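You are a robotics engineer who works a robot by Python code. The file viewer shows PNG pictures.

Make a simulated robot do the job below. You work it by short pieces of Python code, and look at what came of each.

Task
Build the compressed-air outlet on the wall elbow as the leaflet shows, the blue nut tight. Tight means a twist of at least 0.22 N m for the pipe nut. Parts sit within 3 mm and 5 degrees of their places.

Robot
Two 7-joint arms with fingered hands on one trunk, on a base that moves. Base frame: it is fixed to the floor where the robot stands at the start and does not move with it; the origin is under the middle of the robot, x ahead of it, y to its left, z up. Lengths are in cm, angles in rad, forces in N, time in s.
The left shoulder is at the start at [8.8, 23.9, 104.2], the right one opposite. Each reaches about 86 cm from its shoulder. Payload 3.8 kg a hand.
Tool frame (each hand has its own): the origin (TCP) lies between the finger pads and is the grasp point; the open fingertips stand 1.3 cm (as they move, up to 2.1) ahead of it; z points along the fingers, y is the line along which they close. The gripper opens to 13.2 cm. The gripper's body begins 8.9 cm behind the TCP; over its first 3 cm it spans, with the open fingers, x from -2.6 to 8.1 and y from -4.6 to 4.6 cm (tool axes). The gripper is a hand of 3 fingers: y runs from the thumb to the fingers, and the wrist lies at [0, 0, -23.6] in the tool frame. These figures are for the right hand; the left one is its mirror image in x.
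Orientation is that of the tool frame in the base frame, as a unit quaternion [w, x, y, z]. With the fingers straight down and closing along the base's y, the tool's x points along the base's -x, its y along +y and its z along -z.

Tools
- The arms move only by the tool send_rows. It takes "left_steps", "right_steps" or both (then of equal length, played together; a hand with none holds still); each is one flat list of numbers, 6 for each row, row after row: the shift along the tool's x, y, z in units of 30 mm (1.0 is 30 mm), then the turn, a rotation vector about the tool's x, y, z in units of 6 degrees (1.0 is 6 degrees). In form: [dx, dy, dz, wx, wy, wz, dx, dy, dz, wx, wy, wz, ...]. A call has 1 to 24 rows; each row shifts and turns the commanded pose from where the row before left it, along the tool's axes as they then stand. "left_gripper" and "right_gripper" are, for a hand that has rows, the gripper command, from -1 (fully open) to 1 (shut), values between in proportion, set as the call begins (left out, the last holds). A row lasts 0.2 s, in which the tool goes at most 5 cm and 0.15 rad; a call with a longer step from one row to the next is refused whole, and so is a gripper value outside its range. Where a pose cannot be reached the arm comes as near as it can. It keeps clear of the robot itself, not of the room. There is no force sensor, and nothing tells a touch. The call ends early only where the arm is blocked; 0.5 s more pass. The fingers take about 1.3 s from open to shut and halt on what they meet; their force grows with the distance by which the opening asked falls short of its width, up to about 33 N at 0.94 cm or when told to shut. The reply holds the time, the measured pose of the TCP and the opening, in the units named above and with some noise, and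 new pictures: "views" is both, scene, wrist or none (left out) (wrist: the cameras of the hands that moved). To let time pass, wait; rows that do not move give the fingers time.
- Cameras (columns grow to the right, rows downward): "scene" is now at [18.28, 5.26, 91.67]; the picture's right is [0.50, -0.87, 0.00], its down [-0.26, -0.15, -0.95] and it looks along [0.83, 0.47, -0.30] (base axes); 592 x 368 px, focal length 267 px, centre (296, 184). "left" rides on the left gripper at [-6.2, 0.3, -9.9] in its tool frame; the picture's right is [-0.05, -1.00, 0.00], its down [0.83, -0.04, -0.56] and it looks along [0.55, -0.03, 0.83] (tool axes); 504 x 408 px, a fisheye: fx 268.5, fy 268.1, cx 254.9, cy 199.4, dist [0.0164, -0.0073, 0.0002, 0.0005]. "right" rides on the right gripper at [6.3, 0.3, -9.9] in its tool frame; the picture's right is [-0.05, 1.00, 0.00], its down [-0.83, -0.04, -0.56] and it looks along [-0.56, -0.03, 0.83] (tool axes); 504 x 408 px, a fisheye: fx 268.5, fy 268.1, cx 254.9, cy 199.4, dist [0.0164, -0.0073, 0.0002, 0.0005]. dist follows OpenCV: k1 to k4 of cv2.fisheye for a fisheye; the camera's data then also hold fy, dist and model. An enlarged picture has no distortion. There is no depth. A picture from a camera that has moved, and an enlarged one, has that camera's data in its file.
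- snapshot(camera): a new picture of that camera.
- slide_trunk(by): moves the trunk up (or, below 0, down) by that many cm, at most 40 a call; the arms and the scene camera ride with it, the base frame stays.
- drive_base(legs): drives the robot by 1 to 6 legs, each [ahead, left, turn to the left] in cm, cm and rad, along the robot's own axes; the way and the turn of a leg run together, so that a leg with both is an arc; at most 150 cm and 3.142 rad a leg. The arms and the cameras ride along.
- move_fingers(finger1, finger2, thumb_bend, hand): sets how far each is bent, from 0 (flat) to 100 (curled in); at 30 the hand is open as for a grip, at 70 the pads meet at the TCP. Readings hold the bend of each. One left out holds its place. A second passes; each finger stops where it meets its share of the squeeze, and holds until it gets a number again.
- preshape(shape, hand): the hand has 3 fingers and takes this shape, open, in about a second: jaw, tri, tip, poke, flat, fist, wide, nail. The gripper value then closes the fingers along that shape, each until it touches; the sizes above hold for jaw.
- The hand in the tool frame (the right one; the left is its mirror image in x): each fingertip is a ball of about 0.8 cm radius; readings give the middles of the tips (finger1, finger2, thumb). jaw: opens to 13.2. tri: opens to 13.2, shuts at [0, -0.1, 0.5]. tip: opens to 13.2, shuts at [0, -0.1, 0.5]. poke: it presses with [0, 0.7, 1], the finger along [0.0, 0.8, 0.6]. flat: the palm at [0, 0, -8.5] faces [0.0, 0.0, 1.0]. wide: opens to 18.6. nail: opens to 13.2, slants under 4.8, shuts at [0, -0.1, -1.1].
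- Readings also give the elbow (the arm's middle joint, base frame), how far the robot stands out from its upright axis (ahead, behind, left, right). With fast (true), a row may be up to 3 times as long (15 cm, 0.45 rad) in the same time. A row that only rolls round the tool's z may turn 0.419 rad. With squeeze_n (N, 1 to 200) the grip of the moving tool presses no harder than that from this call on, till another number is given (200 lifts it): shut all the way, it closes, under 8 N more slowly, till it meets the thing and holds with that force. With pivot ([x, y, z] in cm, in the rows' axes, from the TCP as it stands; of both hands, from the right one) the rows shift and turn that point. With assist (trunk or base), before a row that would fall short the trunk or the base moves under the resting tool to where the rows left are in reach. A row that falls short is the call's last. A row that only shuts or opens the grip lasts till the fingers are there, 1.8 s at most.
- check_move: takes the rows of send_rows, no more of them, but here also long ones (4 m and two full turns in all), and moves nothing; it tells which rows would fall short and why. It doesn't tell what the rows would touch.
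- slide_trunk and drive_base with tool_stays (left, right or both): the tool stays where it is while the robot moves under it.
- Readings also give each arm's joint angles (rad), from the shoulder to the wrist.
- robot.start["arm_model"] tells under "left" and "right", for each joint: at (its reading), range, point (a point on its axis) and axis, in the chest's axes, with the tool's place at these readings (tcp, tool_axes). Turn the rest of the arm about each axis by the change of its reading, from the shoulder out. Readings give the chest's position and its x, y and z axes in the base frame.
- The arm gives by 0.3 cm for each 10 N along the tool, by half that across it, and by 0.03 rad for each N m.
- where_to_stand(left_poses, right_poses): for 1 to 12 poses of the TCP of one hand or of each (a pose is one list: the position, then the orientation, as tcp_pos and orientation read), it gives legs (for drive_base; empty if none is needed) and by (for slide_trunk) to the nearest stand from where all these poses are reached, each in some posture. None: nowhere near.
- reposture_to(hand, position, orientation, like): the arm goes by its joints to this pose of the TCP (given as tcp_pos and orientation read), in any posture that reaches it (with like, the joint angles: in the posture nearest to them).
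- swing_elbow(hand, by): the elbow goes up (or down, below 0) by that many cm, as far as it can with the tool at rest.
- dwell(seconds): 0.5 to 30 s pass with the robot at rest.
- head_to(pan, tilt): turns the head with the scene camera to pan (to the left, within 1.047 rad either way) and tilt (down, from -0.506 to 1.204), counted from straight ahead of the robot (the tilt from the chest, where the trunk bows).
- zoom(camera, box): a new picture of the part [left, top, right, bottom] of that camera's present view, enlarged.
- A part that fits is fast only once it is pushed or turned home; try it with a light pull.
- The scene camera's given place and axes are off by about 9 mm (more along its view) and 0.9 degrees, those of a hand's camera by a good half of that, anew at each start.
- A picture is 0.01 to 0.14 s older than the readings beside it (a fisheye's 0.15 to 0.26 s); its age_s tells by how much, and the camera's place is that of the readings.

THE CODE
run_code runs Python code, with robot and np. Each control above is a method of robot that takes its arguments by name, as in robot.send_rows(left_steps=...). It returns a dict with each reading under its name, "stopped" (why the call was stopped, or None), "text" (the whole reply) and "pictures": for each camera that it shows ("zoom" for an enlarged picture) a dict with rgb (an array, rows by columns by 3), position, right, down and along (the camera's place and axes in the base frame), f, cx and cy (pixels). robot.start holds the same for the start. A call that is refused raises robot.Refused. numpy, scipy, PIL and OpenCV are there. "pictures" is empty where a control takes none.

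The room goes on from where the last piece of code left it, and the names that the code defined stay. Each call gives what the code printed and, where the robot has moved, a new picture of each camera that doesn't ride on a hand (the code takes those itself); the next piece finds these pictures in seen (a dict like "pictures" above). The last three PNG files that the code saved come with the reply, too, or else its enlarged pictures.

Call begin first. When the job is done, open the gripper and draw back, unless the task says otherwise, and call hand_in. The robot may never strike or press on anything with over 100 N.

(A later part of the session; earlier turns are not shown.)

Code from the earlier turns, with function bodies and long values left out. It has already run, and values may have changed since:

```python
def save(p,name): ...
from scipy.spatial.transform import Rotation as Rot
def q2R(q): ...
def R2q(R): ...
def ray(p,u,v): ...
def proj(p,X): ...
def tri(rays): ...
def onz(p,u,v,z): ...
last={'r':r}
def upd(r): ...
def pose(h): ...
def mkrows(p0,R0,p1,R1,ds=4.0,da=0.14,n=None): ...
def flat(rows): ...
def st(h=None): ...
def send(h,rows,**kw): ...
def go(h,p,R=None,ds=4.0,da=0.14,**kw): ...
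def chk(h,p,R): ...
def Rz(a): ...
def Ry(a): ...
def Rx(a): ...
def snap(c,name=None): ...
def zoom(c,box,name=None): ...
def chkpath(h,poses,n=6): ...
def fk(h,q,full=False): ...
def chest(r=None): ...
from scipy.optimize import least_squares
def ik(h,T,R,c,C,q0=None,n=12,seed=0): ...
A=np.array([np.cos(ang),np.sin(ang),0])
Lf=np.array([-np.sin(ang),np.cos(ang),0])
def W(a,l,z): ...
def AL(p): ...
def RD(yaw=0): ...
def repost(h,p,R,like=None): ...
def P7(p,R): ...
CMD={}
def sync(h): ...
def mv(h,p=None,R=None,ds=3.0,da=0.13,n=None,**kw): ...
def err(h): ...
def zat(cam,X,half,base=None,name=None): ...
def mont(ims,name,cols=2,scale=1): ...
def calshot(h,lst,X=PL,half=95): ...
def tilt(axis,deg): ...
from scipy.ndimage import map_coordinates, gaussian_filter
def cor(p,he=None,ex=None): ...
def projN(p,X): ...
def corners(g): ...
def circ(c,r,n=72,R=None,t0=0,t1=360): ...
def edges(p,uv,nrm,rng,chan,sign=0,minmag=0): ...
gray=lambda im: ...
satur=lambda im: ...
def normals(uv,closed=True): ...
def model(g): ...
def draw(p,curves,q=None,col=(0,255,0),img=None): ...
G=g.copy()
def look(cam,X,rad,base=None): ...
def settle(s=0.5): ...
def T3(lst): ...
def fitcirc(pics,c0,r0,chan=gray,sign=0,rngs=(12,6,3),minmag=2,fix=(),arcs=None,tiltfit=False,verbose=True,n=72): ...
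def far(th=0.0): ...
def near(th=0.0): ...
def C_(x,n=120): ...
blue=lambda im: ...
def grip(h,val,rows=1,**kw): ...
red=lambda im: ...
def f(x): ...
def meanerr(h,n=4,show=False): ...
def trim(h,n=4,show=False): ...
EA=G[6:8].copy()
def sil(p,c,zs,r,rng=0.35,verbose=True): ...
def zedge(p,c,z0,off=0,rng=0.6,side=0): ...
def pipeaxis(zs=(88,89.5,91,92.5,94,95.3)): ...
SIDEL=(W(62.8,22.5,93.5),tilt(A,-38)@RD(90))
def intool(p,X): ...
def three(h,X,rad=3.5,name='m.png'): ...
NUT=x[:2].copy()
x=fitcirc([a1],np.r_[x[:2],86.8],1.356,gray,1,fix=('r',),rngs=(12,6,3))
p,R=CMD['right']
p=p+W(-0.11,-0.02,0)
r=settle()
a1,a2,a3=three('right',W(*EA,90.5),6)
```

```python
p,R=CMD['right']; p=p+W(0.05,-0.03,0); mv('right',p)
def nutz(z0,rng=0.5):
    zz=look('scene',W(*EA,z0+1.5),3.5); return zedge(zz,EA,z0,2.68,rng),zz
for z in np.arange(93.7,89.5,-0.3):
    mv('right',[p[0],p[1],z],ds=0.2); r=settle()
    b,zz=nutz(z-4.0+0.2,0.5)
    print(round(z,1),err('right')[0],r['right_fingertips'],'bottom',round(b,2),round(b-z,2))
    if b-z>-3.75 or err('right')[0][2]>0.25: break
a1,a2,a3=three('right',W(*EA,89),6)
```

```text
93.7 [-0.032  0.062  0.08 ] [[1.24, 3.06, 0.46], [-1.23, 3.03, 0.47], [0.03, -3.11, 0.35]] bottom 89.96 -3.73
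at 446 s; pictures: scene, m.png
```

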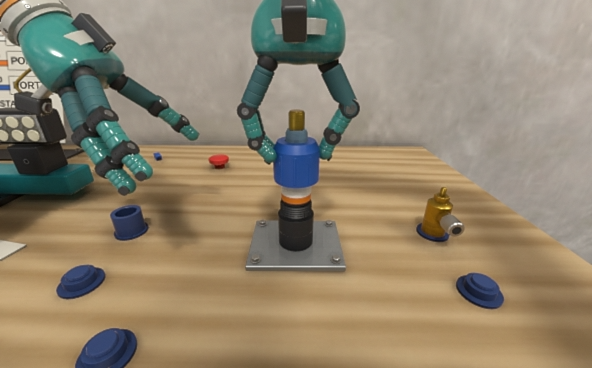

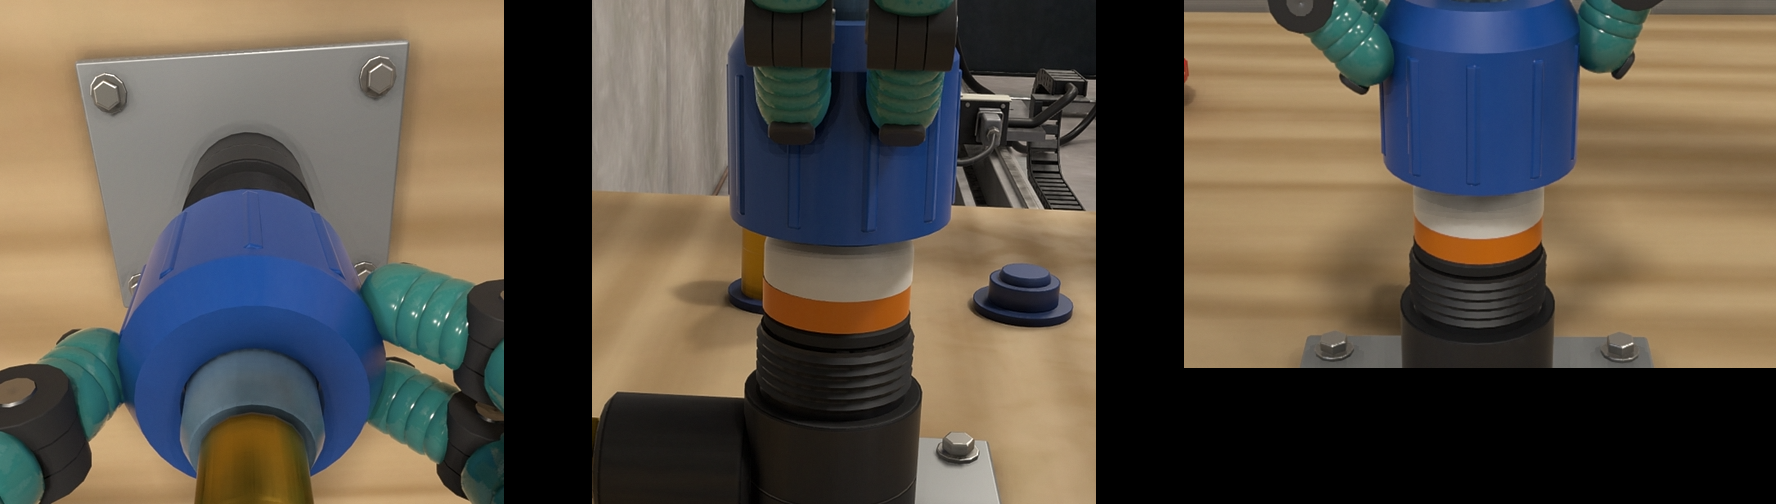

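```python
for z in np.arange(93.4,89.5,-0.3):
    mv('right',[p[0],p[1],z],ds=0.2); r=settle()
    b,zz=nutz(z-3.73+0.1,0.35)
    print(round(z,1),err('right')[0],r['right_fingertips'],'bottom',round(b,2),round(b-z,2))
    if b-z>-3.55 or err('right')[0][2]>0.3: break
a1,a2,a3=three('right',W(*EA,89),6)
```

```text
93.4 [0.038 0.023 0.   ] [[1.24, 3.06, 0.46], [-1.23, 3.03, 0.47], [0.03, -3.11, 0.35]] bottom 89.68 -3.72
93.1 [-0.205 -0.073 -0.01 ] [[1.24, 3.06, 0.46], [-1.23, 3.03, 0.47], [0.03, -3.11, 0.35]] bottom 89.36 -3.75
92.8 [-0.067  0.055  0.09 ] [[1.24, 3.06, 0.46], [-1.23, 3.03, 0.47], [0.03, -3.11, 0.35]] bottom 89.06 -3.75
92.5 [-0.103 -0.06   0.01 ] [[1.24, 3.06, 0.46], [-1.23, 3.03, 0.47], [0.03, -3.11, 0.35]] bottom 88.72 -3.78
92.2 [-0.081 -0.059  0.03 ] [[1.25, 2.99, 0.41], [-1.27, 2.96, 0.43], [-0.02, -3.12, 0.41]] bottom 88.48 -3.73
91.9 [0.013 0.065 0.07 ] [[1.25, 2.99, 0.41], [-1.2, 3.14, 0.45], [-0.03, -3.18, 0.48]] bottom 88.16 -3.74
91.6 [0.078 0.147 0.02 ] [[1.25, 2.99, 0.41], [-1.2, 3.14, 0.45], [-0.03, -3.18, 0.48]] bottom 87.81 -3.79
91.3 [0.015 0.097 0.1  ] [[1.25, 2.99, 0.41], [-1.2, 3.14, 0.45], [-0.03, -3.18, 0.48]] bottom 87.61 -3.69
91.0 [-0.043  0.088  0.18 ] [[1.25, 2.99, 0.41], [-1.2, 3.14, 0.45], [-0.03, -3.18, 0.48]] bottom 87.33 -3.68
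90.7 [-0.077  0.004  0.05 ] [[1.25, 2.99, 0.41], [-1.2, 3.14, 0.45], [-0.03, -3.18, 0.48]] bottom 87.0 -3.71
90.4 [-0.157 -0.006 -0.   ] [[1.12, 3.06, 0.48], [-1.2, 3.14, 0.45], [-0.03, -3.18, 0.48]] bottom 86.7 -3.71
90.1 [-0.088  0.031  0.36 ] [[1.12, 3.06, 0.48], [-1.2, 3.14, 0.45], [-0.02, -3.2, 0.4]] bottom 86.71 -3.4
at 461 s; pictures: scene, m.png
```

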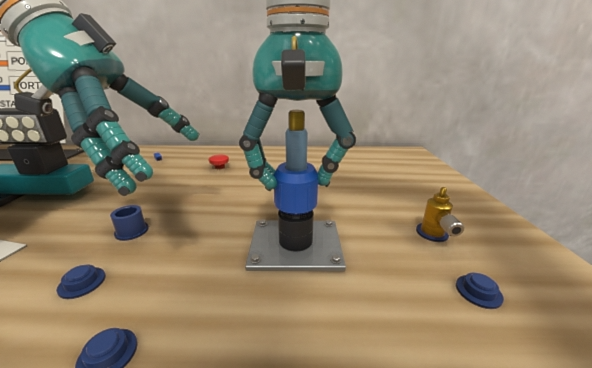

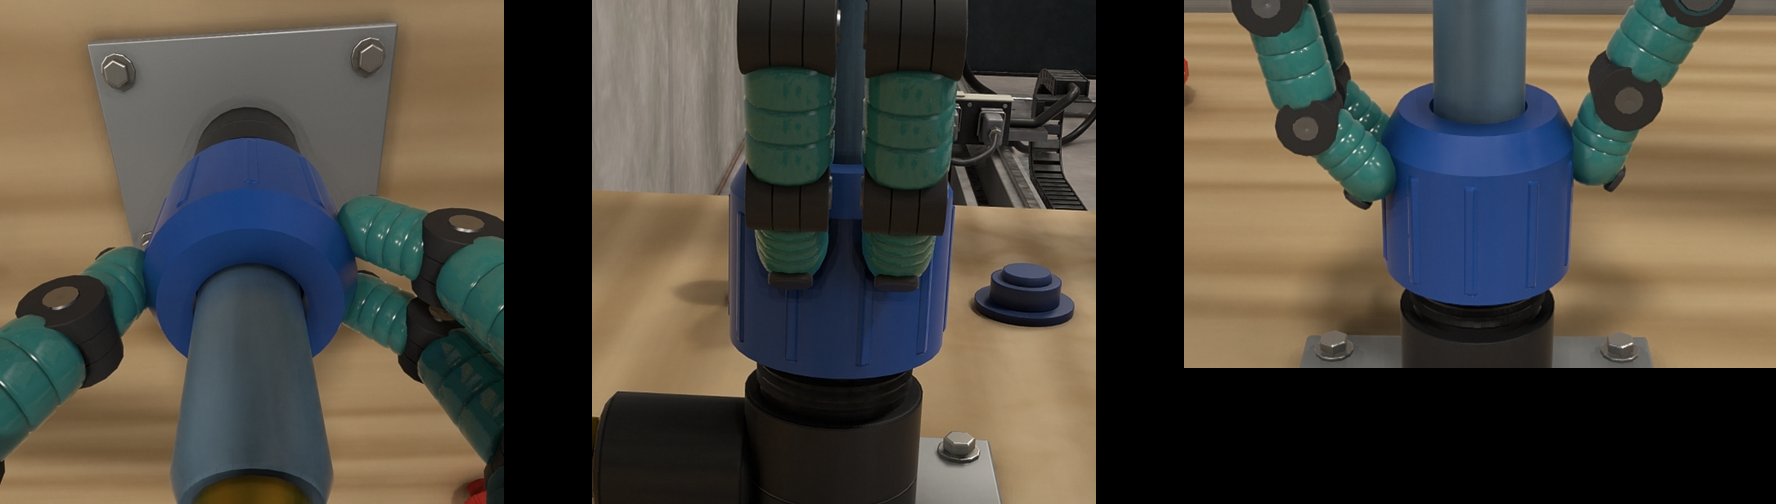

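```python
AX=W(*EA,0)
def turn(h,deg,dz=0,da=7.0,**kw):
    "turn about the vertical axis AX by deg (negative = clockwise from above)"
    n=max(1,int(np.ceil(abs(deg)/da))); p0,R0=CMD[h]; rows=[]; pp,RR=p0,R0
    for i in range(1,n+1):
        Q=Rz(deg*i/n); p1=AX+Q@(p0-AX)+np.array([0,0,dz*i/n]); R1=Q@R0
        rows+=mkrows(pp,RR,p1,R1,n=1); pp,RR=p1,R1
    r=send(h,rows,**kw)
    if r['stopped'] or 'short' in r['text']: print('!!',r['text'].split('head pan')[-1]); sync(h)
    else: CMD[h]=(pp,RR)
    return r
def yawof(R): 
    v=-R[:,0]; return np.degrees(np.arctan2(v@Lf,v@A))
mv('right',[p[0],p[1],90.22],ds=0.2)
b=86.7; ims=[]
for i in range(4):
    turn('right',-45,-0.03); r=settle()
    b,zz=nutz(b,0.3); ims.append(zz)
    print('yaw',round(yawof(CMD['right'][1])),'z',round(CMD['right'][0][2],2),err('right'),'j7',r['right_joint angles'][6],'bottom',round(b,2),r['right_finger_gap'])
mont(ims,'m.png',2)
```

```text
yaw -45 z 90.19 (array([-0.149,  0.189,  0.33 ]), array([ 0.003, -0.002,  0.002])) j7 0.49 bottom 86.68 4.65
yaw -90 z 90.16 (array([0.014, 0.12 , 0.2  ]), array([ 0.004, -0.002,  0.002])) j7 1.276 bottom 86.63 4.65
yaw -135 z 90.13 (array([0.001, 0.186, 0.21 ]), array([ 0.002,  0.   , -0.001])) j7 2.058 bottom 86.59 4.65
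yaw 180 z 90.1 (array([ 0.038, -0.009,  0.14 ]), array([0.   , 0.002, 0.002])) j7 2.838 bottom 86.54 4.66
at 470 s; pictures: scene, m.png
```

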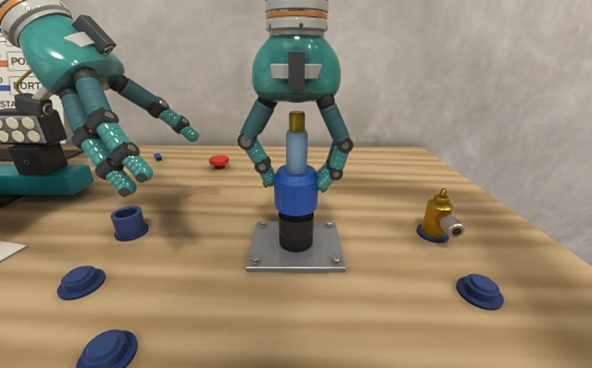

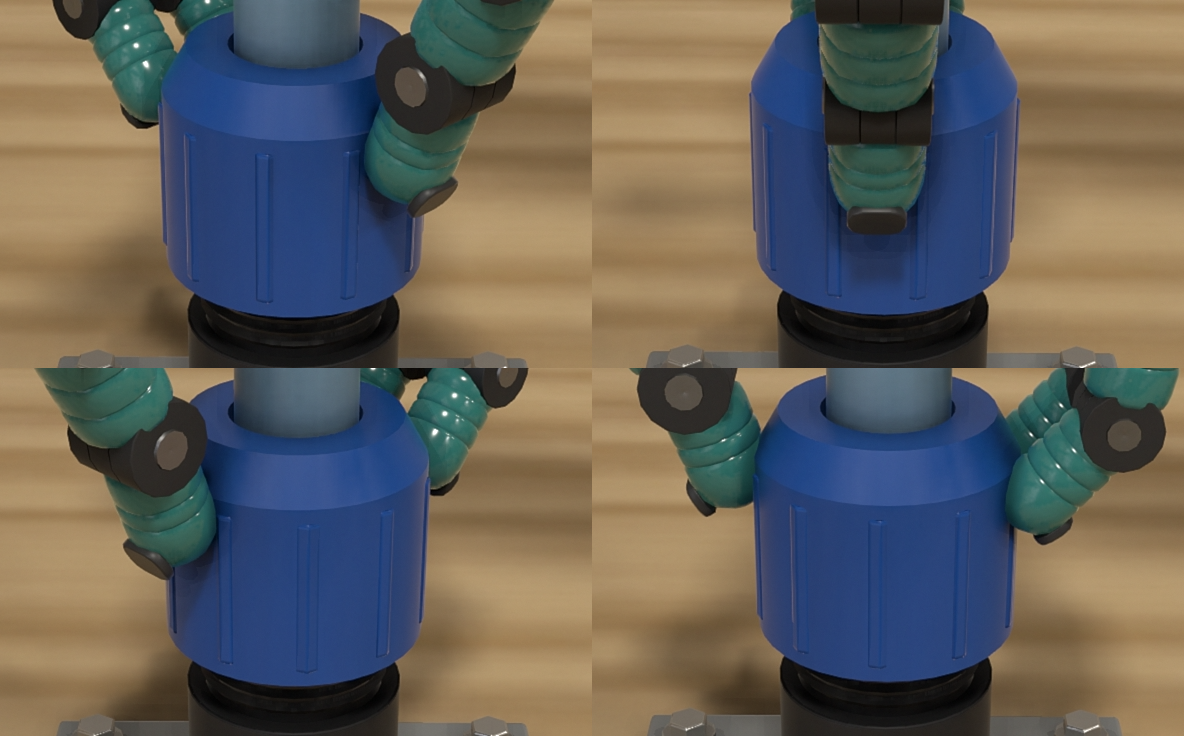

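```python
def ribs(zz,b):
    "phase (deg, period 36) of the nut's ribs round the axis"
    q=cor(zz); s=sil(zz,EA,[b+0.15,b+0.25],2.68,0.2,False); c=EA+[0,s[:,1].mean()]
    th=np.arange(180-54,180+54,0.25); img=gray(zz['rgb'].astype(float)); prof=0
    for h in np.linspace(0.55,1.3,8):
        uv=projN(q,W(*c,b+h)+2.71*(np.outer(np.cos(np.radians(th)),A)+np.outer(np.sin(np.radians(th)),Lf)))
        prof=prof+map_coordinates(img,[uv[:,1],uv[:,0]],order=1)
    gpr=np.abs(prof-gaussian_filter(prof,12))
    return np.degrees(np.angle((gpr*np.exp(1j*np.radians(th)*10)).sum()))/10
print([round(ribs(z_,86.6),1) for z_ in ims])
def regrip(yaw,z,sq=14):
    grip('right',-0.15); settle()
    y0=YAW[0]; turn('right',yaw-y0,z-CMD['right'][0][2],da=8); YAW[0]=yaw; settle()
    grip('right',0.05); grip('right',1.0,squeeze_n=7); r=grip('right',1.0,squeeze_n=sq); r=settle(); print('gap',r['right_finger_gap'],r['right_fingertips'],err('right'))
YAW=[-180]
def stroke(n,deg=-36,pitch=0.35):
    global b,zz
    ph0=None
    for i in range(n+1):
        if i: turn('right',deg,pitch*deg/360); YAW[0]+=deg; settle()
        r=last['r']; b,zz=nutz(b,0.25); ph=ribs(zz,b)
        sl=0 if ph0 is None else ((ph-ph0-deg*i+18)%36-18)
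        if ph0 is None: ph0=ph
        print('yaw',YAW[0],'z %.2f'%CMD['right'][0][2],*err('right'),'bottom %.2f'%b,'rib %.1f lag %.1f'%(ph,sl))
        if abs(sl)>4: break
regrip(130,90.2); stroke(8)
save(zz,'z1.png')
```

```text
[np.float64(-13.7), np.float64(14.8), np.float64(3.5), np.float64(-4.4)]
gap 4.6 [[1.18, 3.03, 0.52], [-1.12, 3.15, 0.45], [-0.02, -3.12, 0.47]] (array([ 0.047, -0.093,  0.01 ]), array([-0.003,  0.002, -0.003]))
yaw 130 z 90.20 [ 0.047 -0.093  0.01 ] [-0.003  0.002 -0.003] bottom 86.54 rib -4.5 lag 0.0
yaw 94 z 90.16 [ 0.034 -0.017 -0.015] [0.    0.003 0.003] bottom 86.52 rib -4.0 lag 0.5
yaw 58 z 90.13 [-0.124  0.027  0.15 ] [0.001 0.003 0.002] bottom 86.48 rib -1.9 lag 2.7
yaw 22 z 90.09 [-0.046  0.074 -0.075] [ 0.     0.006 -0.   ] bottom 86.45 rib -2.0 lag 2.6
yaw -14 z 90.06 [-0.133  0.052 -0.01 ] [ 0.003  0.003 -0.001] bottom 86.44 rib -3.5 lag 1.1
yaw -50 z 90.02 [-0.113  0.154  0.155] [0.005 0.004 0.007] bottom 86.40 rib -3.2 lag 1.4
yaw -86 z 89.99 [-0.02   0.089 -0.03 ] [ 0.006  0.002 -0.001] bottom 86.37 rib -5.3 lag -0.8
yaw -122 z 89.95 [0.184 0.079 0.015] [ 0.004 -0.001  0.005] bottom 86.34 rib -1.4 lag 3.1
yaw -158 z 89.92 [0.084 0.085 0.06 ] [ 0.  0. -0.] bottom 86.32 rib -1.5 lag 3.1
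at 501 s; pictures: scene, z1.png
```

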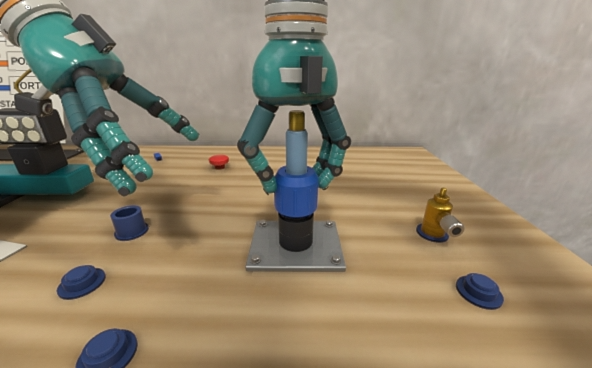

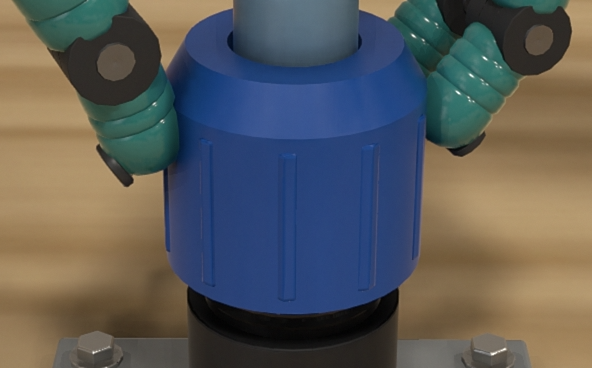

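```python
def stroke(n,deg=-45,pitch=0.3,lim=5.5):
    global b,zz
    ph0=None
    for i in range(n+1):
        if i: turn('right',deg,pitch*deg/360); YAW[0]+=deg; settle()
        r=last['r']; b,zz=nutz(b,0.25); ph=ribs(zz,b)
        sl=0 if ph0 is None else ((ph-ph0-deg*i+18)%36-18)
        if ph0 is None: ph0=ph
        print('yaw',YAW[0],'z %.2f'%CMD['right'][0][2],*err('right'),'bottom %.2f'%b,'rib %.1f lag %.1f'%(ph,sl))
        if abs(sl)>lim: return False
    return True
regrip(135,90.0); ok=stroke(7)
save(zz,'z1.png')
```

```text
gap 4.5 [[1.23, 2.96, 0.58], [-1.21, 3.17, 0.5], [0.01, -3.12, 0.47]] (array([ 0.022, -0.038, -0.24 ]), array([0.003, 0.005, 0.004]))
yaw 135 z 90.00 [ 0.022 -0.038 -0.24 ] [0.003 0.005 0.004] bottom 86.32 rib -1.9 lag 0.0
yaw 90 z 89.96 [ 0.037 -0.171 -0.202] [-0.002  0.006  0.005] bottom 86.28 rib -11.8 lag -0.9
yaw 45 z 89.92 [ 0.003  0.073 -0.245] [ 0.003  0.007 -0.001] bottom 86.23 rib 11.0 lag -5.1
yaw 0 z 89.89 [-0.037  0.075 -0.267] [0.007 0.007 0.002] bottom 86.20 rib 5.2 lag -1.9
yaw -45 z 89.85 [-0.021  0.158 -0.23 ] [0.002 0.003 0.004] bottom 86.16 rib -2.0 lag -0.1
yaw -90 z 89.81 [ 0.095  0.163 -0.223] [ 0.003 -0.001 -0.001] bottom 86.13 rib -12.9 lag -1.9
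yaw -135 z 89.78 [ 0.084  0.045 -0.225] [ 0.001  0.006 -0.001] bottom 86.09 rib 11.2 lag -4.9
yaw -180 z 89.74 [ 0.098  0.032 -0.208] [ 0.002  0.002 -0.001] bottom 86.05 rib 5.2 lag -1.8
at 531 s; pictures: scene, z1.png
```

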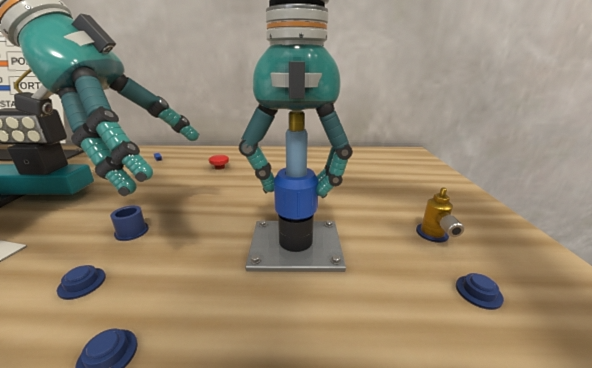

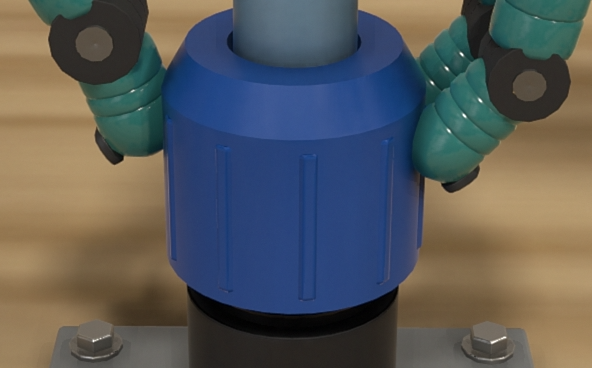

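```python
regrip(135,89.9); ok=stroke(7,lim=7)
save(zz,'z1.png')
```

```text
gap 4.53 [[1.13, 3.05, 0.42], [-1.21, 3.17, 0.56], [-0.02, -3.11, 0.44]] (array([ 0.07 , -0.025, -0.59 ]), array([ 0.001,  0.004, -0.004]))
yaw 135 z 89.90 [ 0.07  -0.025 -0.59 ] [ 0.001  0.004 -0.004] bottom 86.05 rib 4.9 lag 0.0
yaw 90 z 89.86 [ 0.019 -0.056 -0.643] [-0.001  0.004 -0.002] bottom 86.01 rib -0.1 lag 4.0
yaw 45 z 89.83 [-0.035 -0.019 -0.675] [ 0.     0.008 -0.001] bottom 85.98 rib -10.6 lag 2.5
yaw 0 z 89.79 [-0.251  0.161 -0.588] [ 0.002  0.012 -0.003] bottom 85.94 rib 11.9 lag -2.0
yaw -45 z 89.75 [-0.071  0.168 -0.59 ] [0.004 0.002 0.004] bottom 85.90 rib 6.0 lag 1.1
yaw -90 z 89.71 [ 0.098  0.248 -0.553] [ 0.006  0.002 -0.008] bottom 85.87 rib 0.5 lag 4.6
yaw -135 z 89.68 [ 0.084  0.152 -0.635] [ 0.004 -0.001 -0.005] bottom 85.83 rib -11.3 lag 1.8
yaw -180 z 89.64 [ 0.218  0.037 -0.678] [ 0.005 -0.005  0.014] bottom 85.80 rib -4.3 lag 17.8
at 561 s; pictures: scene, z1.png
```

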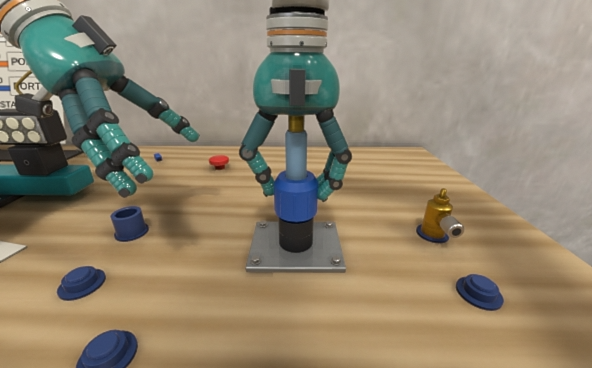

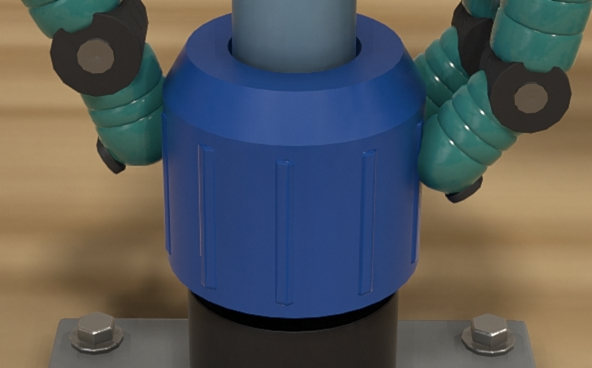

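```python
def handfix(h):
    "true pose of the hand from the plate's edges, as error to the commanded pose"
    z=look(h,W(*EA,81),9.5); ex=np.zeros(6)
    for rng in (8,4,2.5):
        q=cor(z,None,ex); M=model(G)[:4]; cen=projN(q,W(*G[:3]))[0]; obs=[]
        for j,Xs in enumerate(M):
            uv=projN(q,Xs); n=normals(uv,False); n*=np.sign(((uv-cen)*n).sum(1))[:,None]
            outw=Xs.mean(0)-W(*G[:3]); outw/=np.linalg.norm(outw)
            if (q['position']-Xs.mean(0))@outw>2: continue
            e,ok,m=edges(z,uv,n,rng,satur,1,6); obs.append((Xs[ok],e[ok],n[ok]))
        def ff(x):
            q=cor(z,None,x); r=np.concatenate([((projN(q,X)-e)*n).sum(1) for X,e,n in obs])/0.5
            return np.r_[np.sign(r)*np.sqrt(np.log1p(r**2)),x/[.1,.1,.1,.004,.004,.004]]
        o=least_squares(ff,ex,x_scale=0.01); ex=o.x
    q=cor(z,None,ex); q0=cor(z); Q=np.array([q['right'],q['down'],q['along']]).T@np.array([q0['right'],q0['down'],q0['along']])
    Rt=Q@z['pose'][1]
    return AL(Rot.from_matrix(Rt@CMD[h][1].T).as_rotvec()),z,len(o.fun)-6
e1,z1,n=handfix('right'); print(e1,n,last['r']['right_joint angles'],last['r']['right_fingertips'])
grip('right',-0.15); r=settle(1)
e2,z2,n=handfix('right'); print(e2,n,r['right_joint angles'],err('right'))
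b,zz=nutz(b,0.25); print(b,ribs(zz,b))
mont([z1,z2],'m.png')
```

```text
[ 0.003 -0.004  0.013] 54 [1.723, 0.571, -1.328, 1.48, 1.531, -1.491, 2.819] [[1.19, 2.78, 0.48], [-1.25, 3.11, 0.44], [-0.06, -3.17, 0.39]]
[ 0.007 -0.003 -0.004] 67 [1.721, 0.571, -1.328, 1.482, 1.534, -1.492, 2.84] (array([ 0.11 , -0.07 , -0.758]), array([ 0.006, -0.001, -0.005]))
85.80999999999993 -3.8591372744535897
at 563 s; pictures: scene, m.png
```

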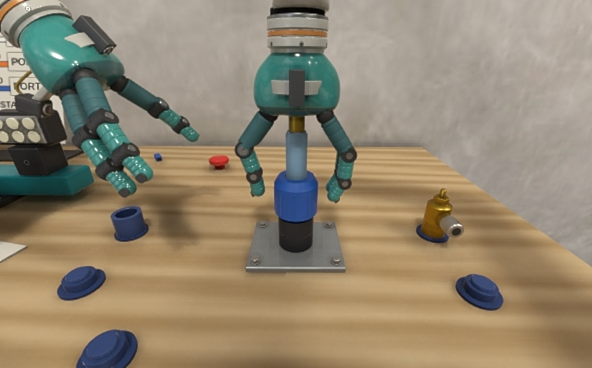

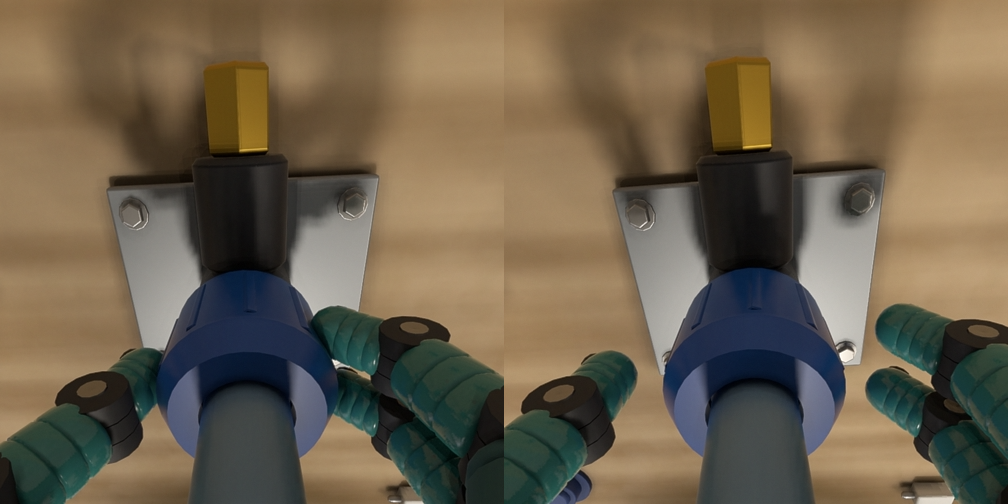

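```python
p,R=CMD['right']; CMD['right']=(p+[0,0,-0.68],R)
mv('right',[p[0],p[1],104],ds=2); turn('right',180,da=8)
a2=look('left',W(*EA,90),9); a3=look('scene',W(*EA,90),9)
print('pipe top',zedge(look('scene',W(*EA,97.7),3),EA,98.0,-0.7,0.5)); 
for q in (a2,a3): sil(q,EA,[83,84.5],2.28,0.15); sil(q,EA,[91.5,93,95],1.24,0.2)
VA=np.array([65.80,-12.33]); R=RD(0)
mv('right',W(*VA,100),R); grip('right',0.05)
mv('right',W(*VA,90)-0.12*R[:,1],R); settle(); trim('right',5,True)
mv('right',W(*VA,84.2)-0.12*R[:,1],R,ds=1); settle()
a1=look('right',W(*VA,84),5); a4=look('scene',W(*VA,84),5)
cv=[C_(np.r_[VA,85.2,1.5]),C_(np.r_[VA,80.2,2.22]),C_(np.r_[VA,87.38,0.3])]
print(intool(a1,W(*VA,84)))
mont([a2['rgb'][::-1,::-1],a3,draw(a1,cv),draw(a4,cv)],'m.png',2)
```

```text
pipe top 97.64
left a z83.0:+0.09(r2.32) z84.5:+0.07(r2.29)
left a z91.5:+0.06(r1.28) z93.0:+0.03(r1.26) z95.0:+0.08(r1.29)
scene l z83.0:+0.09(r2.26) z84.5:+0.09(r2.27)
scene l z91.5:+0.04(r1.22) z93.0:+0.04(r1.23) z95.0:+0.02(r1.23)
[[-0.008 -0.13  -0.07   0.     0.002 -0.001]
 [-0.012 -0.139 -0.04   0.     0.002 -0.001]
 [ 0.096 -0.032 -0.22   0.     0.002 -0.001]
 [ 0.096 -0.032 -0.22   0.     0.002 -0.001]
 [ 0.012 -0.105 -0.14   0.     0.002 -0.001]]
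trimmed [ 0.037 -0.087 -0.138  0.     0.002 -0.001]
[-0.077  0.125  0.16 ]
at 584 s; pictures: scene, m.png
```

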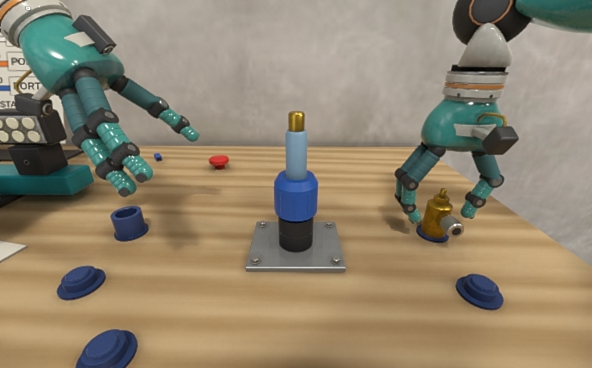

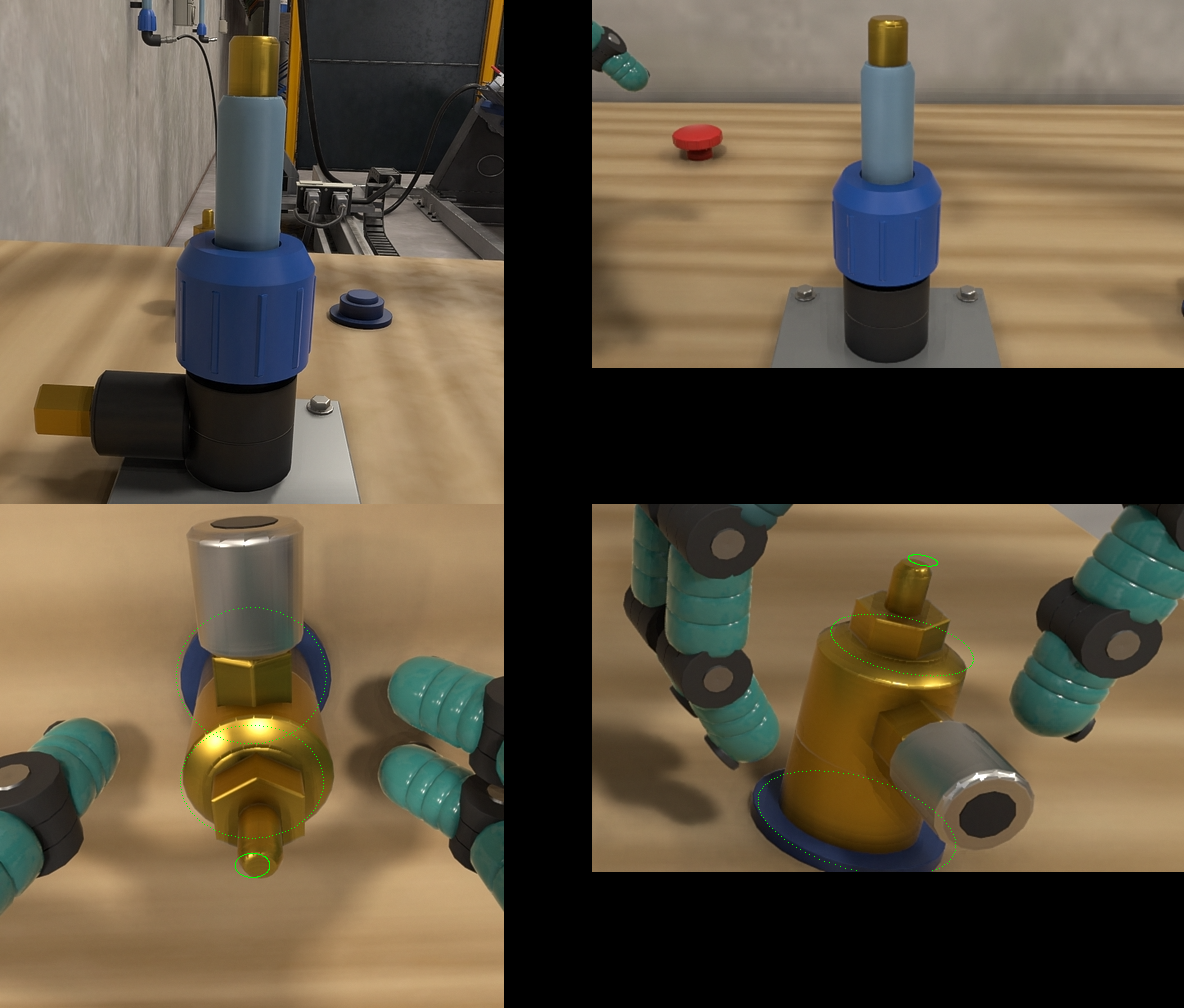

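```python
p,R=CMD['right']; p=p+W(0.03,0.08,0); mv('right',p)
grip('right',0.35); r=grip('right',1.0,squeeze_n=7); r=grip('right',1.0,squeeze_n=20); r=settle(); print(r['right_finger_gap'],r['right_fingertips'],err('right'))
mv('right',p+[0,0,1.5],ds=0.3); r=settle(); print(err('right'))
mv('right',p+[0,0,4.5],ds=0.6); r=settle(); print(r['right_finger_gap'],r['right_fingertips'],err('right'))
a1=look('right',W(*VA,88.5),5); a4=look('scene',W(*VA,85.5),6.5)
mont([a1,a4],'m.png',2)
```

```text
2.45 [[1.22, 1.93, 0.52], [-1.2, 1.9, 0.54], [0.06, -1.94, 0.38]] (array([-0.043, -0.089,  0.08 ]), array([0.   , 0.002, 0.002]))
(array([-0.114, -0.049,  0.03 ]), array([ 0.   ,  0.002, -0.001]))
2.45 [[1.22, 1.93, 0.52], [-1.2, 1.9, 0.54], [0.06, -1.94, 0.38]] (array([ 0.007, -0.044, -0.06 ]), array([ 0.   ,  0.002, -0.001]))
at 592 s; pictures: scene, m.png
```

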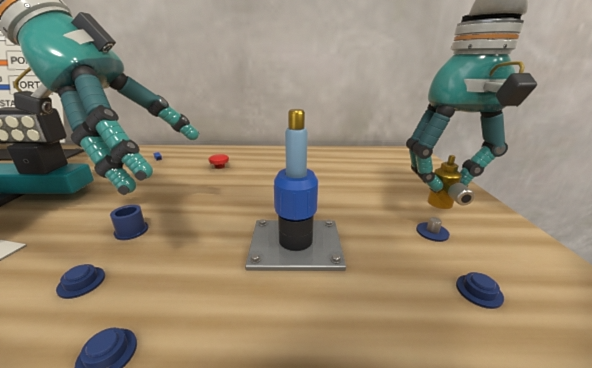

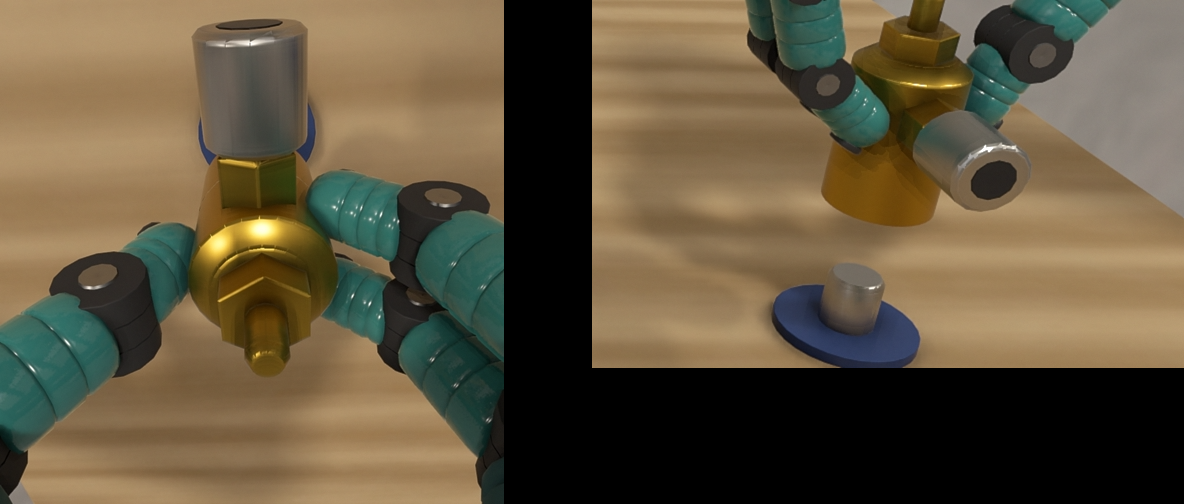

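```python
p,R=CMD['right']
mv('right',[p[0],p[1],105],ds=2.5)
mv('left',W(62.8,22.5,97),tilt(A,-45)@RD(90))
mv('right',W(*EA,105)-0.12*R[:,1],ds=2.5); mv('right',W(*EA,102.4)-0.12*R[:,1],ds=1); settle(1); print(err('right'))
a1,a2,a3=three('right',W(*EA,100.5),5.5)
for q in (a2,a3):
    sil(q,EA,[95.3],1.24); sil(q,EA,[96.5,97.3],.88,0.2); sil(q,EA,[98.8,99.4,100,100.5,103.1],1.55,0.35); sil(q,EA,[104.9,105.2],0.4,0.25)
print(zedge(a3,EA,98.0,-0.7,0.3),zedge(a2,EA,98.0,0.7,0.3))
```

```text
(array([ 0.136,  0.023, -0.03 ]), array([-0.001,  0.004,  0.002]))
left a z95.3:+0.13(r1.25)
left a z96.5:+0.15(r0.90) z97.3:+0.12(r0.88)
left a z98.8:+0.13(r1.52) z99.4:+0.22(r1.63) z100.0:+0.09(r1.70) z100.5:+0.12(r1.65) z103.1:-0.26(r1.64)
left a z104.9:+0.17(r0.32) z105.2:+0.12(r0.47)
scene l z95.3:-0.03(r0.92)
scene l z96.5:+0.01(r0.88) z97.3:+0.01(r0.88)
scene l z98.8:-0.04(r1.58) z99.4:-0.04(r1.58) z100.0:-0.03(r1.58) z100.5:-0.03(r1.58) z103.1:-0.01(r1.58)
scene l z104.9:+0.01(r0.39) z105.2:+0.00(r0.39)
98.125 98.16
at 599 s; pictures: scene, m.png
```

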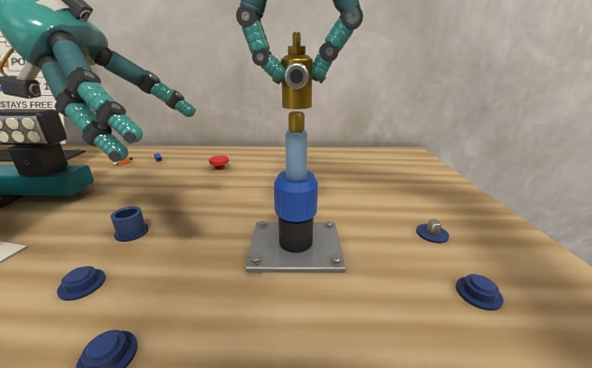

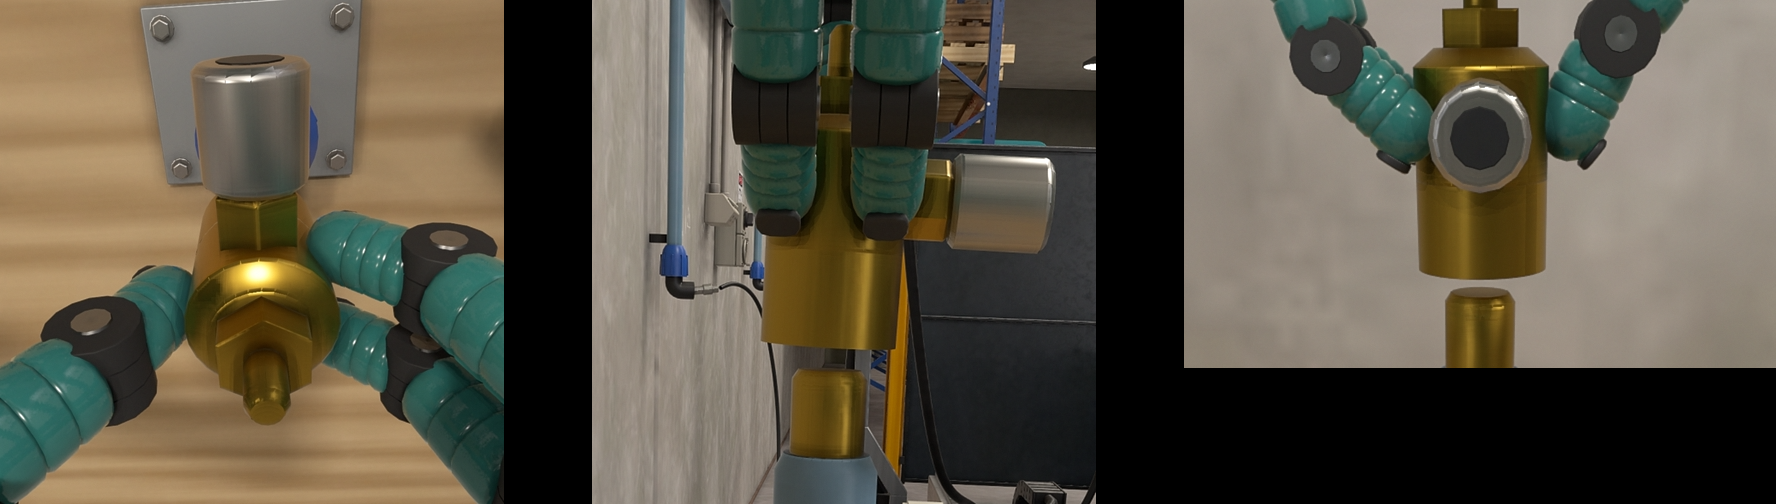

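```python
p,R=CMD['right']; p=p+W(-0.03,0.045,0); mv('right',p); settle()
vb_=98.7
for z in np.arange(102.2,98.9,-0.25):
    mv('right',[p[0],p[1],z],ds=0.15); r=settle()
    zz=look('scene',W(*EA,98),3.5); vb_=zedge(zz,EA,min(vb_,z-3.4),1.0,0.45,side=1.2)
    print(round(z,2),err('right')[0],r['right_fingertips'],'rim',round(vb_,2),round(vb_-z,2))
    if err('right')[0][2]>0.55 or vb_-z>-3.05: break
a1,a2,a3=three('right',W(*EA,98.5),5.5)
```

```text
102.2 [ 0.052  0.067 -0.05 ] [[1.22, 1.93, 0.52], [-1.2, 1.9, 0.54], [0.06, -1.94, 0.38]] rim 98.34 -3.86
101.95 [ 0.118 -0.035 -0.01 ] [[1.22, 1.93, 0.52], [-1.2, 1.9, 0.54], [0.06, -1.94, 0.38]] rim 98.05 -3.9
101.7 [-0.047 -0.044 -0.02 ] [[1.22, 1.93, 0.52], [-1.2, 1.9, 0.54], [0.06, -1.94, 0.38]] rim 97.85 -3.85
101.45 [ 0.129 -0.061 -0.08 ] [[1.22, 1.93, 0.52], [-1.2, 1.9, 0.54], [0.06, -1.94, 0.38]] rim 97.57 -3.88
101.2 [ 0.164 -0.054  0.04 ] [[1.22, 1.93, 0.52], [-1.2, 1.9, 0.54], [0.06, -1.94, 0.38]] rim 97.36 -3.84
100.95 [ 0.082 -0.15   0.06 ] [[1.22, 1.93, 0.52], [-1.2, 1.9, 0.54], [0.06, -1.94, 0.38]] rim 97.21 -3.74
100.7 [0.105 0.013 0.15 ] [[1.22, 1.93, 0.52], [-1.18, 1.89, 0.34], [0.06, -1.94, 0.38]] rim 97.06 -3.64
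100.45 [-0.094 -0.079  0.16 ] [[1.22, 1.93, 0.52], [-1.18, 1.89, 0.34], [0.06, -1.94, 0.38]] rim 96.81 -3.64
100.2 [-0.079 -0.042  0.21 ] [[1.22, 1.93, 0.52], [-1.18, 1.89, 0.34], [0.06, -1.94, 0.38]] rim 96.59 -3.61
99.95 [-0.081 -0.02   0.32 ] [[1.22, 1.94, 0.46], [-1.18, 1.89, 0.34], [0.06, -1.94, 0.38]] rim 96.52 -3.43
99.7 [ 0.006 -0.098  0.59 ] [[1.17, 1.88, 0.32], [-1.18, 1.89, 0.34], [0.06, -1.94, 0.38]] rim 96.44 -3.27
at 613 s; pictures: scene, m.png
```

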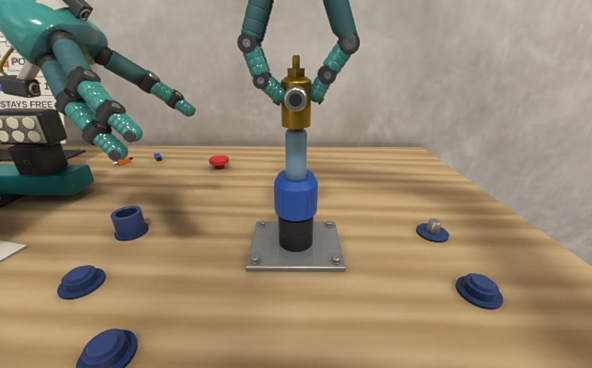

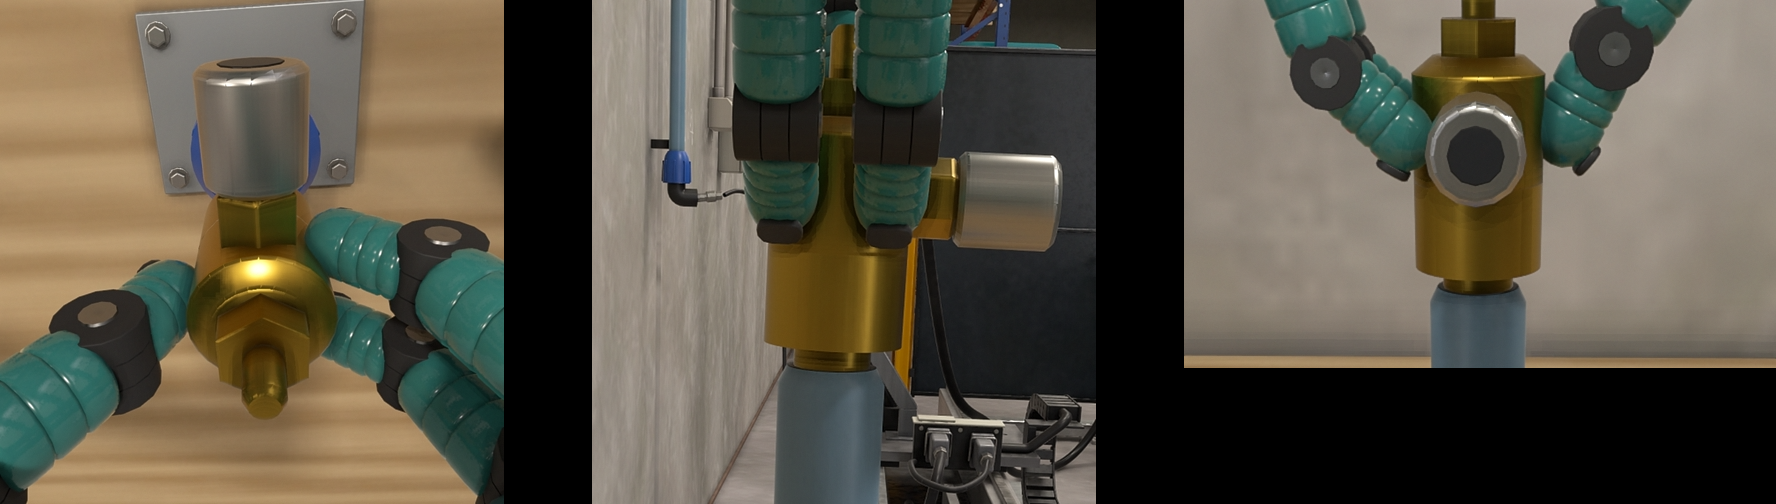

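```python
r=grip('right',1.0,squeeze_n=33); settle()
for z in np.arange(99.55,98.8,-0.15):
    mv('right',[p[0],p[1],z],ds=0.15); r=settle()
    zz=look('scene',W(*EA,98),3.5); vb_=zedge(zz,EA,vb_-0.1,0.7,0.35,side=1.4)
    print(round(z,2),err('right')[0],r['right_fingertips'],'rim',round(vb_,2),round(vb_-z,2))
    if err('right')[0][2]>1.05 : break
a1,a2,a3=three('right',W(*EA,98.5),5.5)
```

```text
99.55 [ 0.001 -0.085  0.7  ] [[1.17, 1.88, 0.32], [-1.21, 1.77, 0.38], [0.06, -1.94, 0.38]] rim 96.4 -3.15
99.4 [0.07  0.006 0.7  ] [[1.17, 1.88, 0.32], [-1.21, 1.77, 0.38], [0.06, -1.94, 0.38]] rim 96.35 -3.05
99.25 [-0.086  0.047  0.77 ] [[1.17, 1.88, 0.32], [-1.21, 1.77, 0.38], [0.01, -2.04, 0.32]] rim 96.28 -2.97
99.1 [0.109 0.022 0.82 ] [[1.17, 1.88, 0.32], [-1.21, 1.77, 0.38], [0.01, -2.04, 0.32]] rim 96.28 -2.82
98.95 [0.079 0.002 0.96 ] [[1.17, 1.88, 0.32], [-1.21, 1.77, 0.38], [0.01, -2.04, 0.32]] rim 96.27 -2.68
at 620 s; pictures: scene, m.png
```

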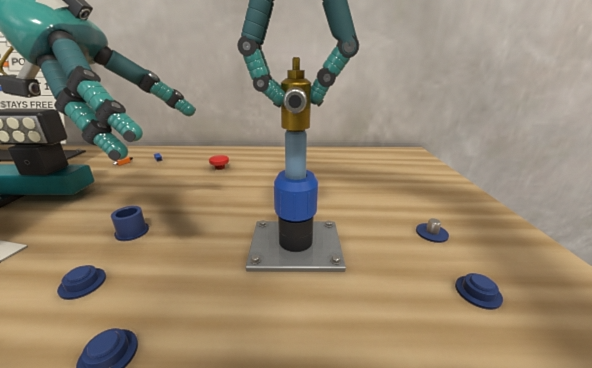

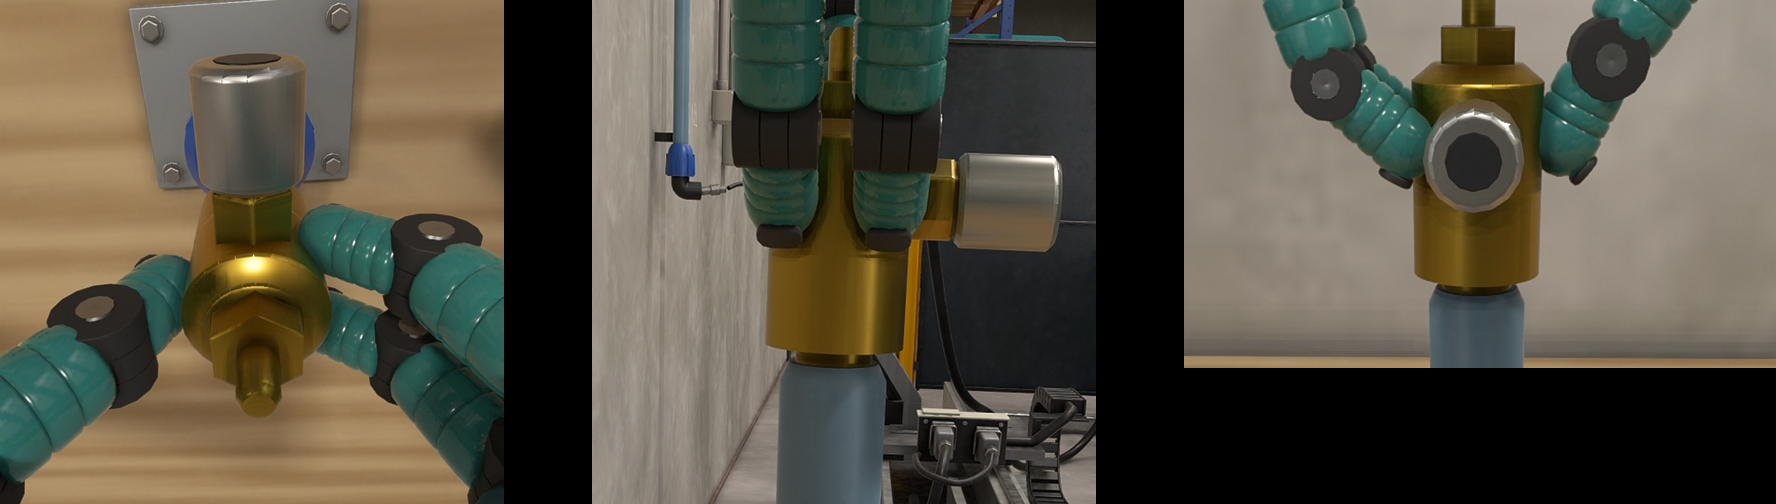

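```python
for z in (98.8,98.65,99.3,99.8,100.0,100.15,100.3):
    mv('right',[p[0],p[1],z],ds=0.2); r=settle()
    zz=look('scene',W(*EA,98),3.5); vb_=zedge(zz,EA,96.25,0.7,0.3,side=1.4)
    print(round(z,2),err('right')[0],r['right_fingertips'],'rim',round(vb_,2),round(vb_-z,2))
    if z>100 and vb_>96.4: break
a1,a2,a3=three('right',W(*EA,97),3)
```

```text
98.8 [ 0.127 -0.039  0.88 ] [[1.17, 1.88, 0.32], [-1.21, 1.77, 0.38], [0.01, -2.04, 0.32]] rim 95.95 -2.85
98.65 [ 0.129 -0.007  1.02 ] [[1.17, 1.88, 0.32], [-1.21, 1.77, 0.38], [0.01, -2.04, 0.32]] rim 95.95 -2.7
99.3 [ 0.116 -0.013  0.41 ] [[1.17, 1.88, 0.32], [-1.21, 1.77, 0.38], [0.01, -2.04, 0.32]] rim 95.95 -3.35
99.8 [ 0.099 -0.082 -0.02 ] [[1.17, 1.88, 0.32], [-1.21, 1.77, 0.38], [0.01, -2.04, 0.32]] rim 96.04 -3.75
100.0 [-0.127 -0.001 -0.09 ] [[1.17, 1.88, 0.32], [-1.21, 1.77, 0.38], [0.01, -2.04, 0.32]] rim 96.14 -3.86
100.15 [ 0.048  0.004 -0.18 ] [[1.17, 1.88, 0.32], [-1.21, 1.77, 0.38], [0.01, -2.04, 0.32]] rim 96.28 -3.88
100.3 [-0.029  0.003 -0.11 ] [[1.17, 1.88, 0.32], [-1.21, 1.77, 0.38], [0.01, -2.04, 0.32]] rim 96.44 -3.86
at 628 s; pictures: scene, m.png
```

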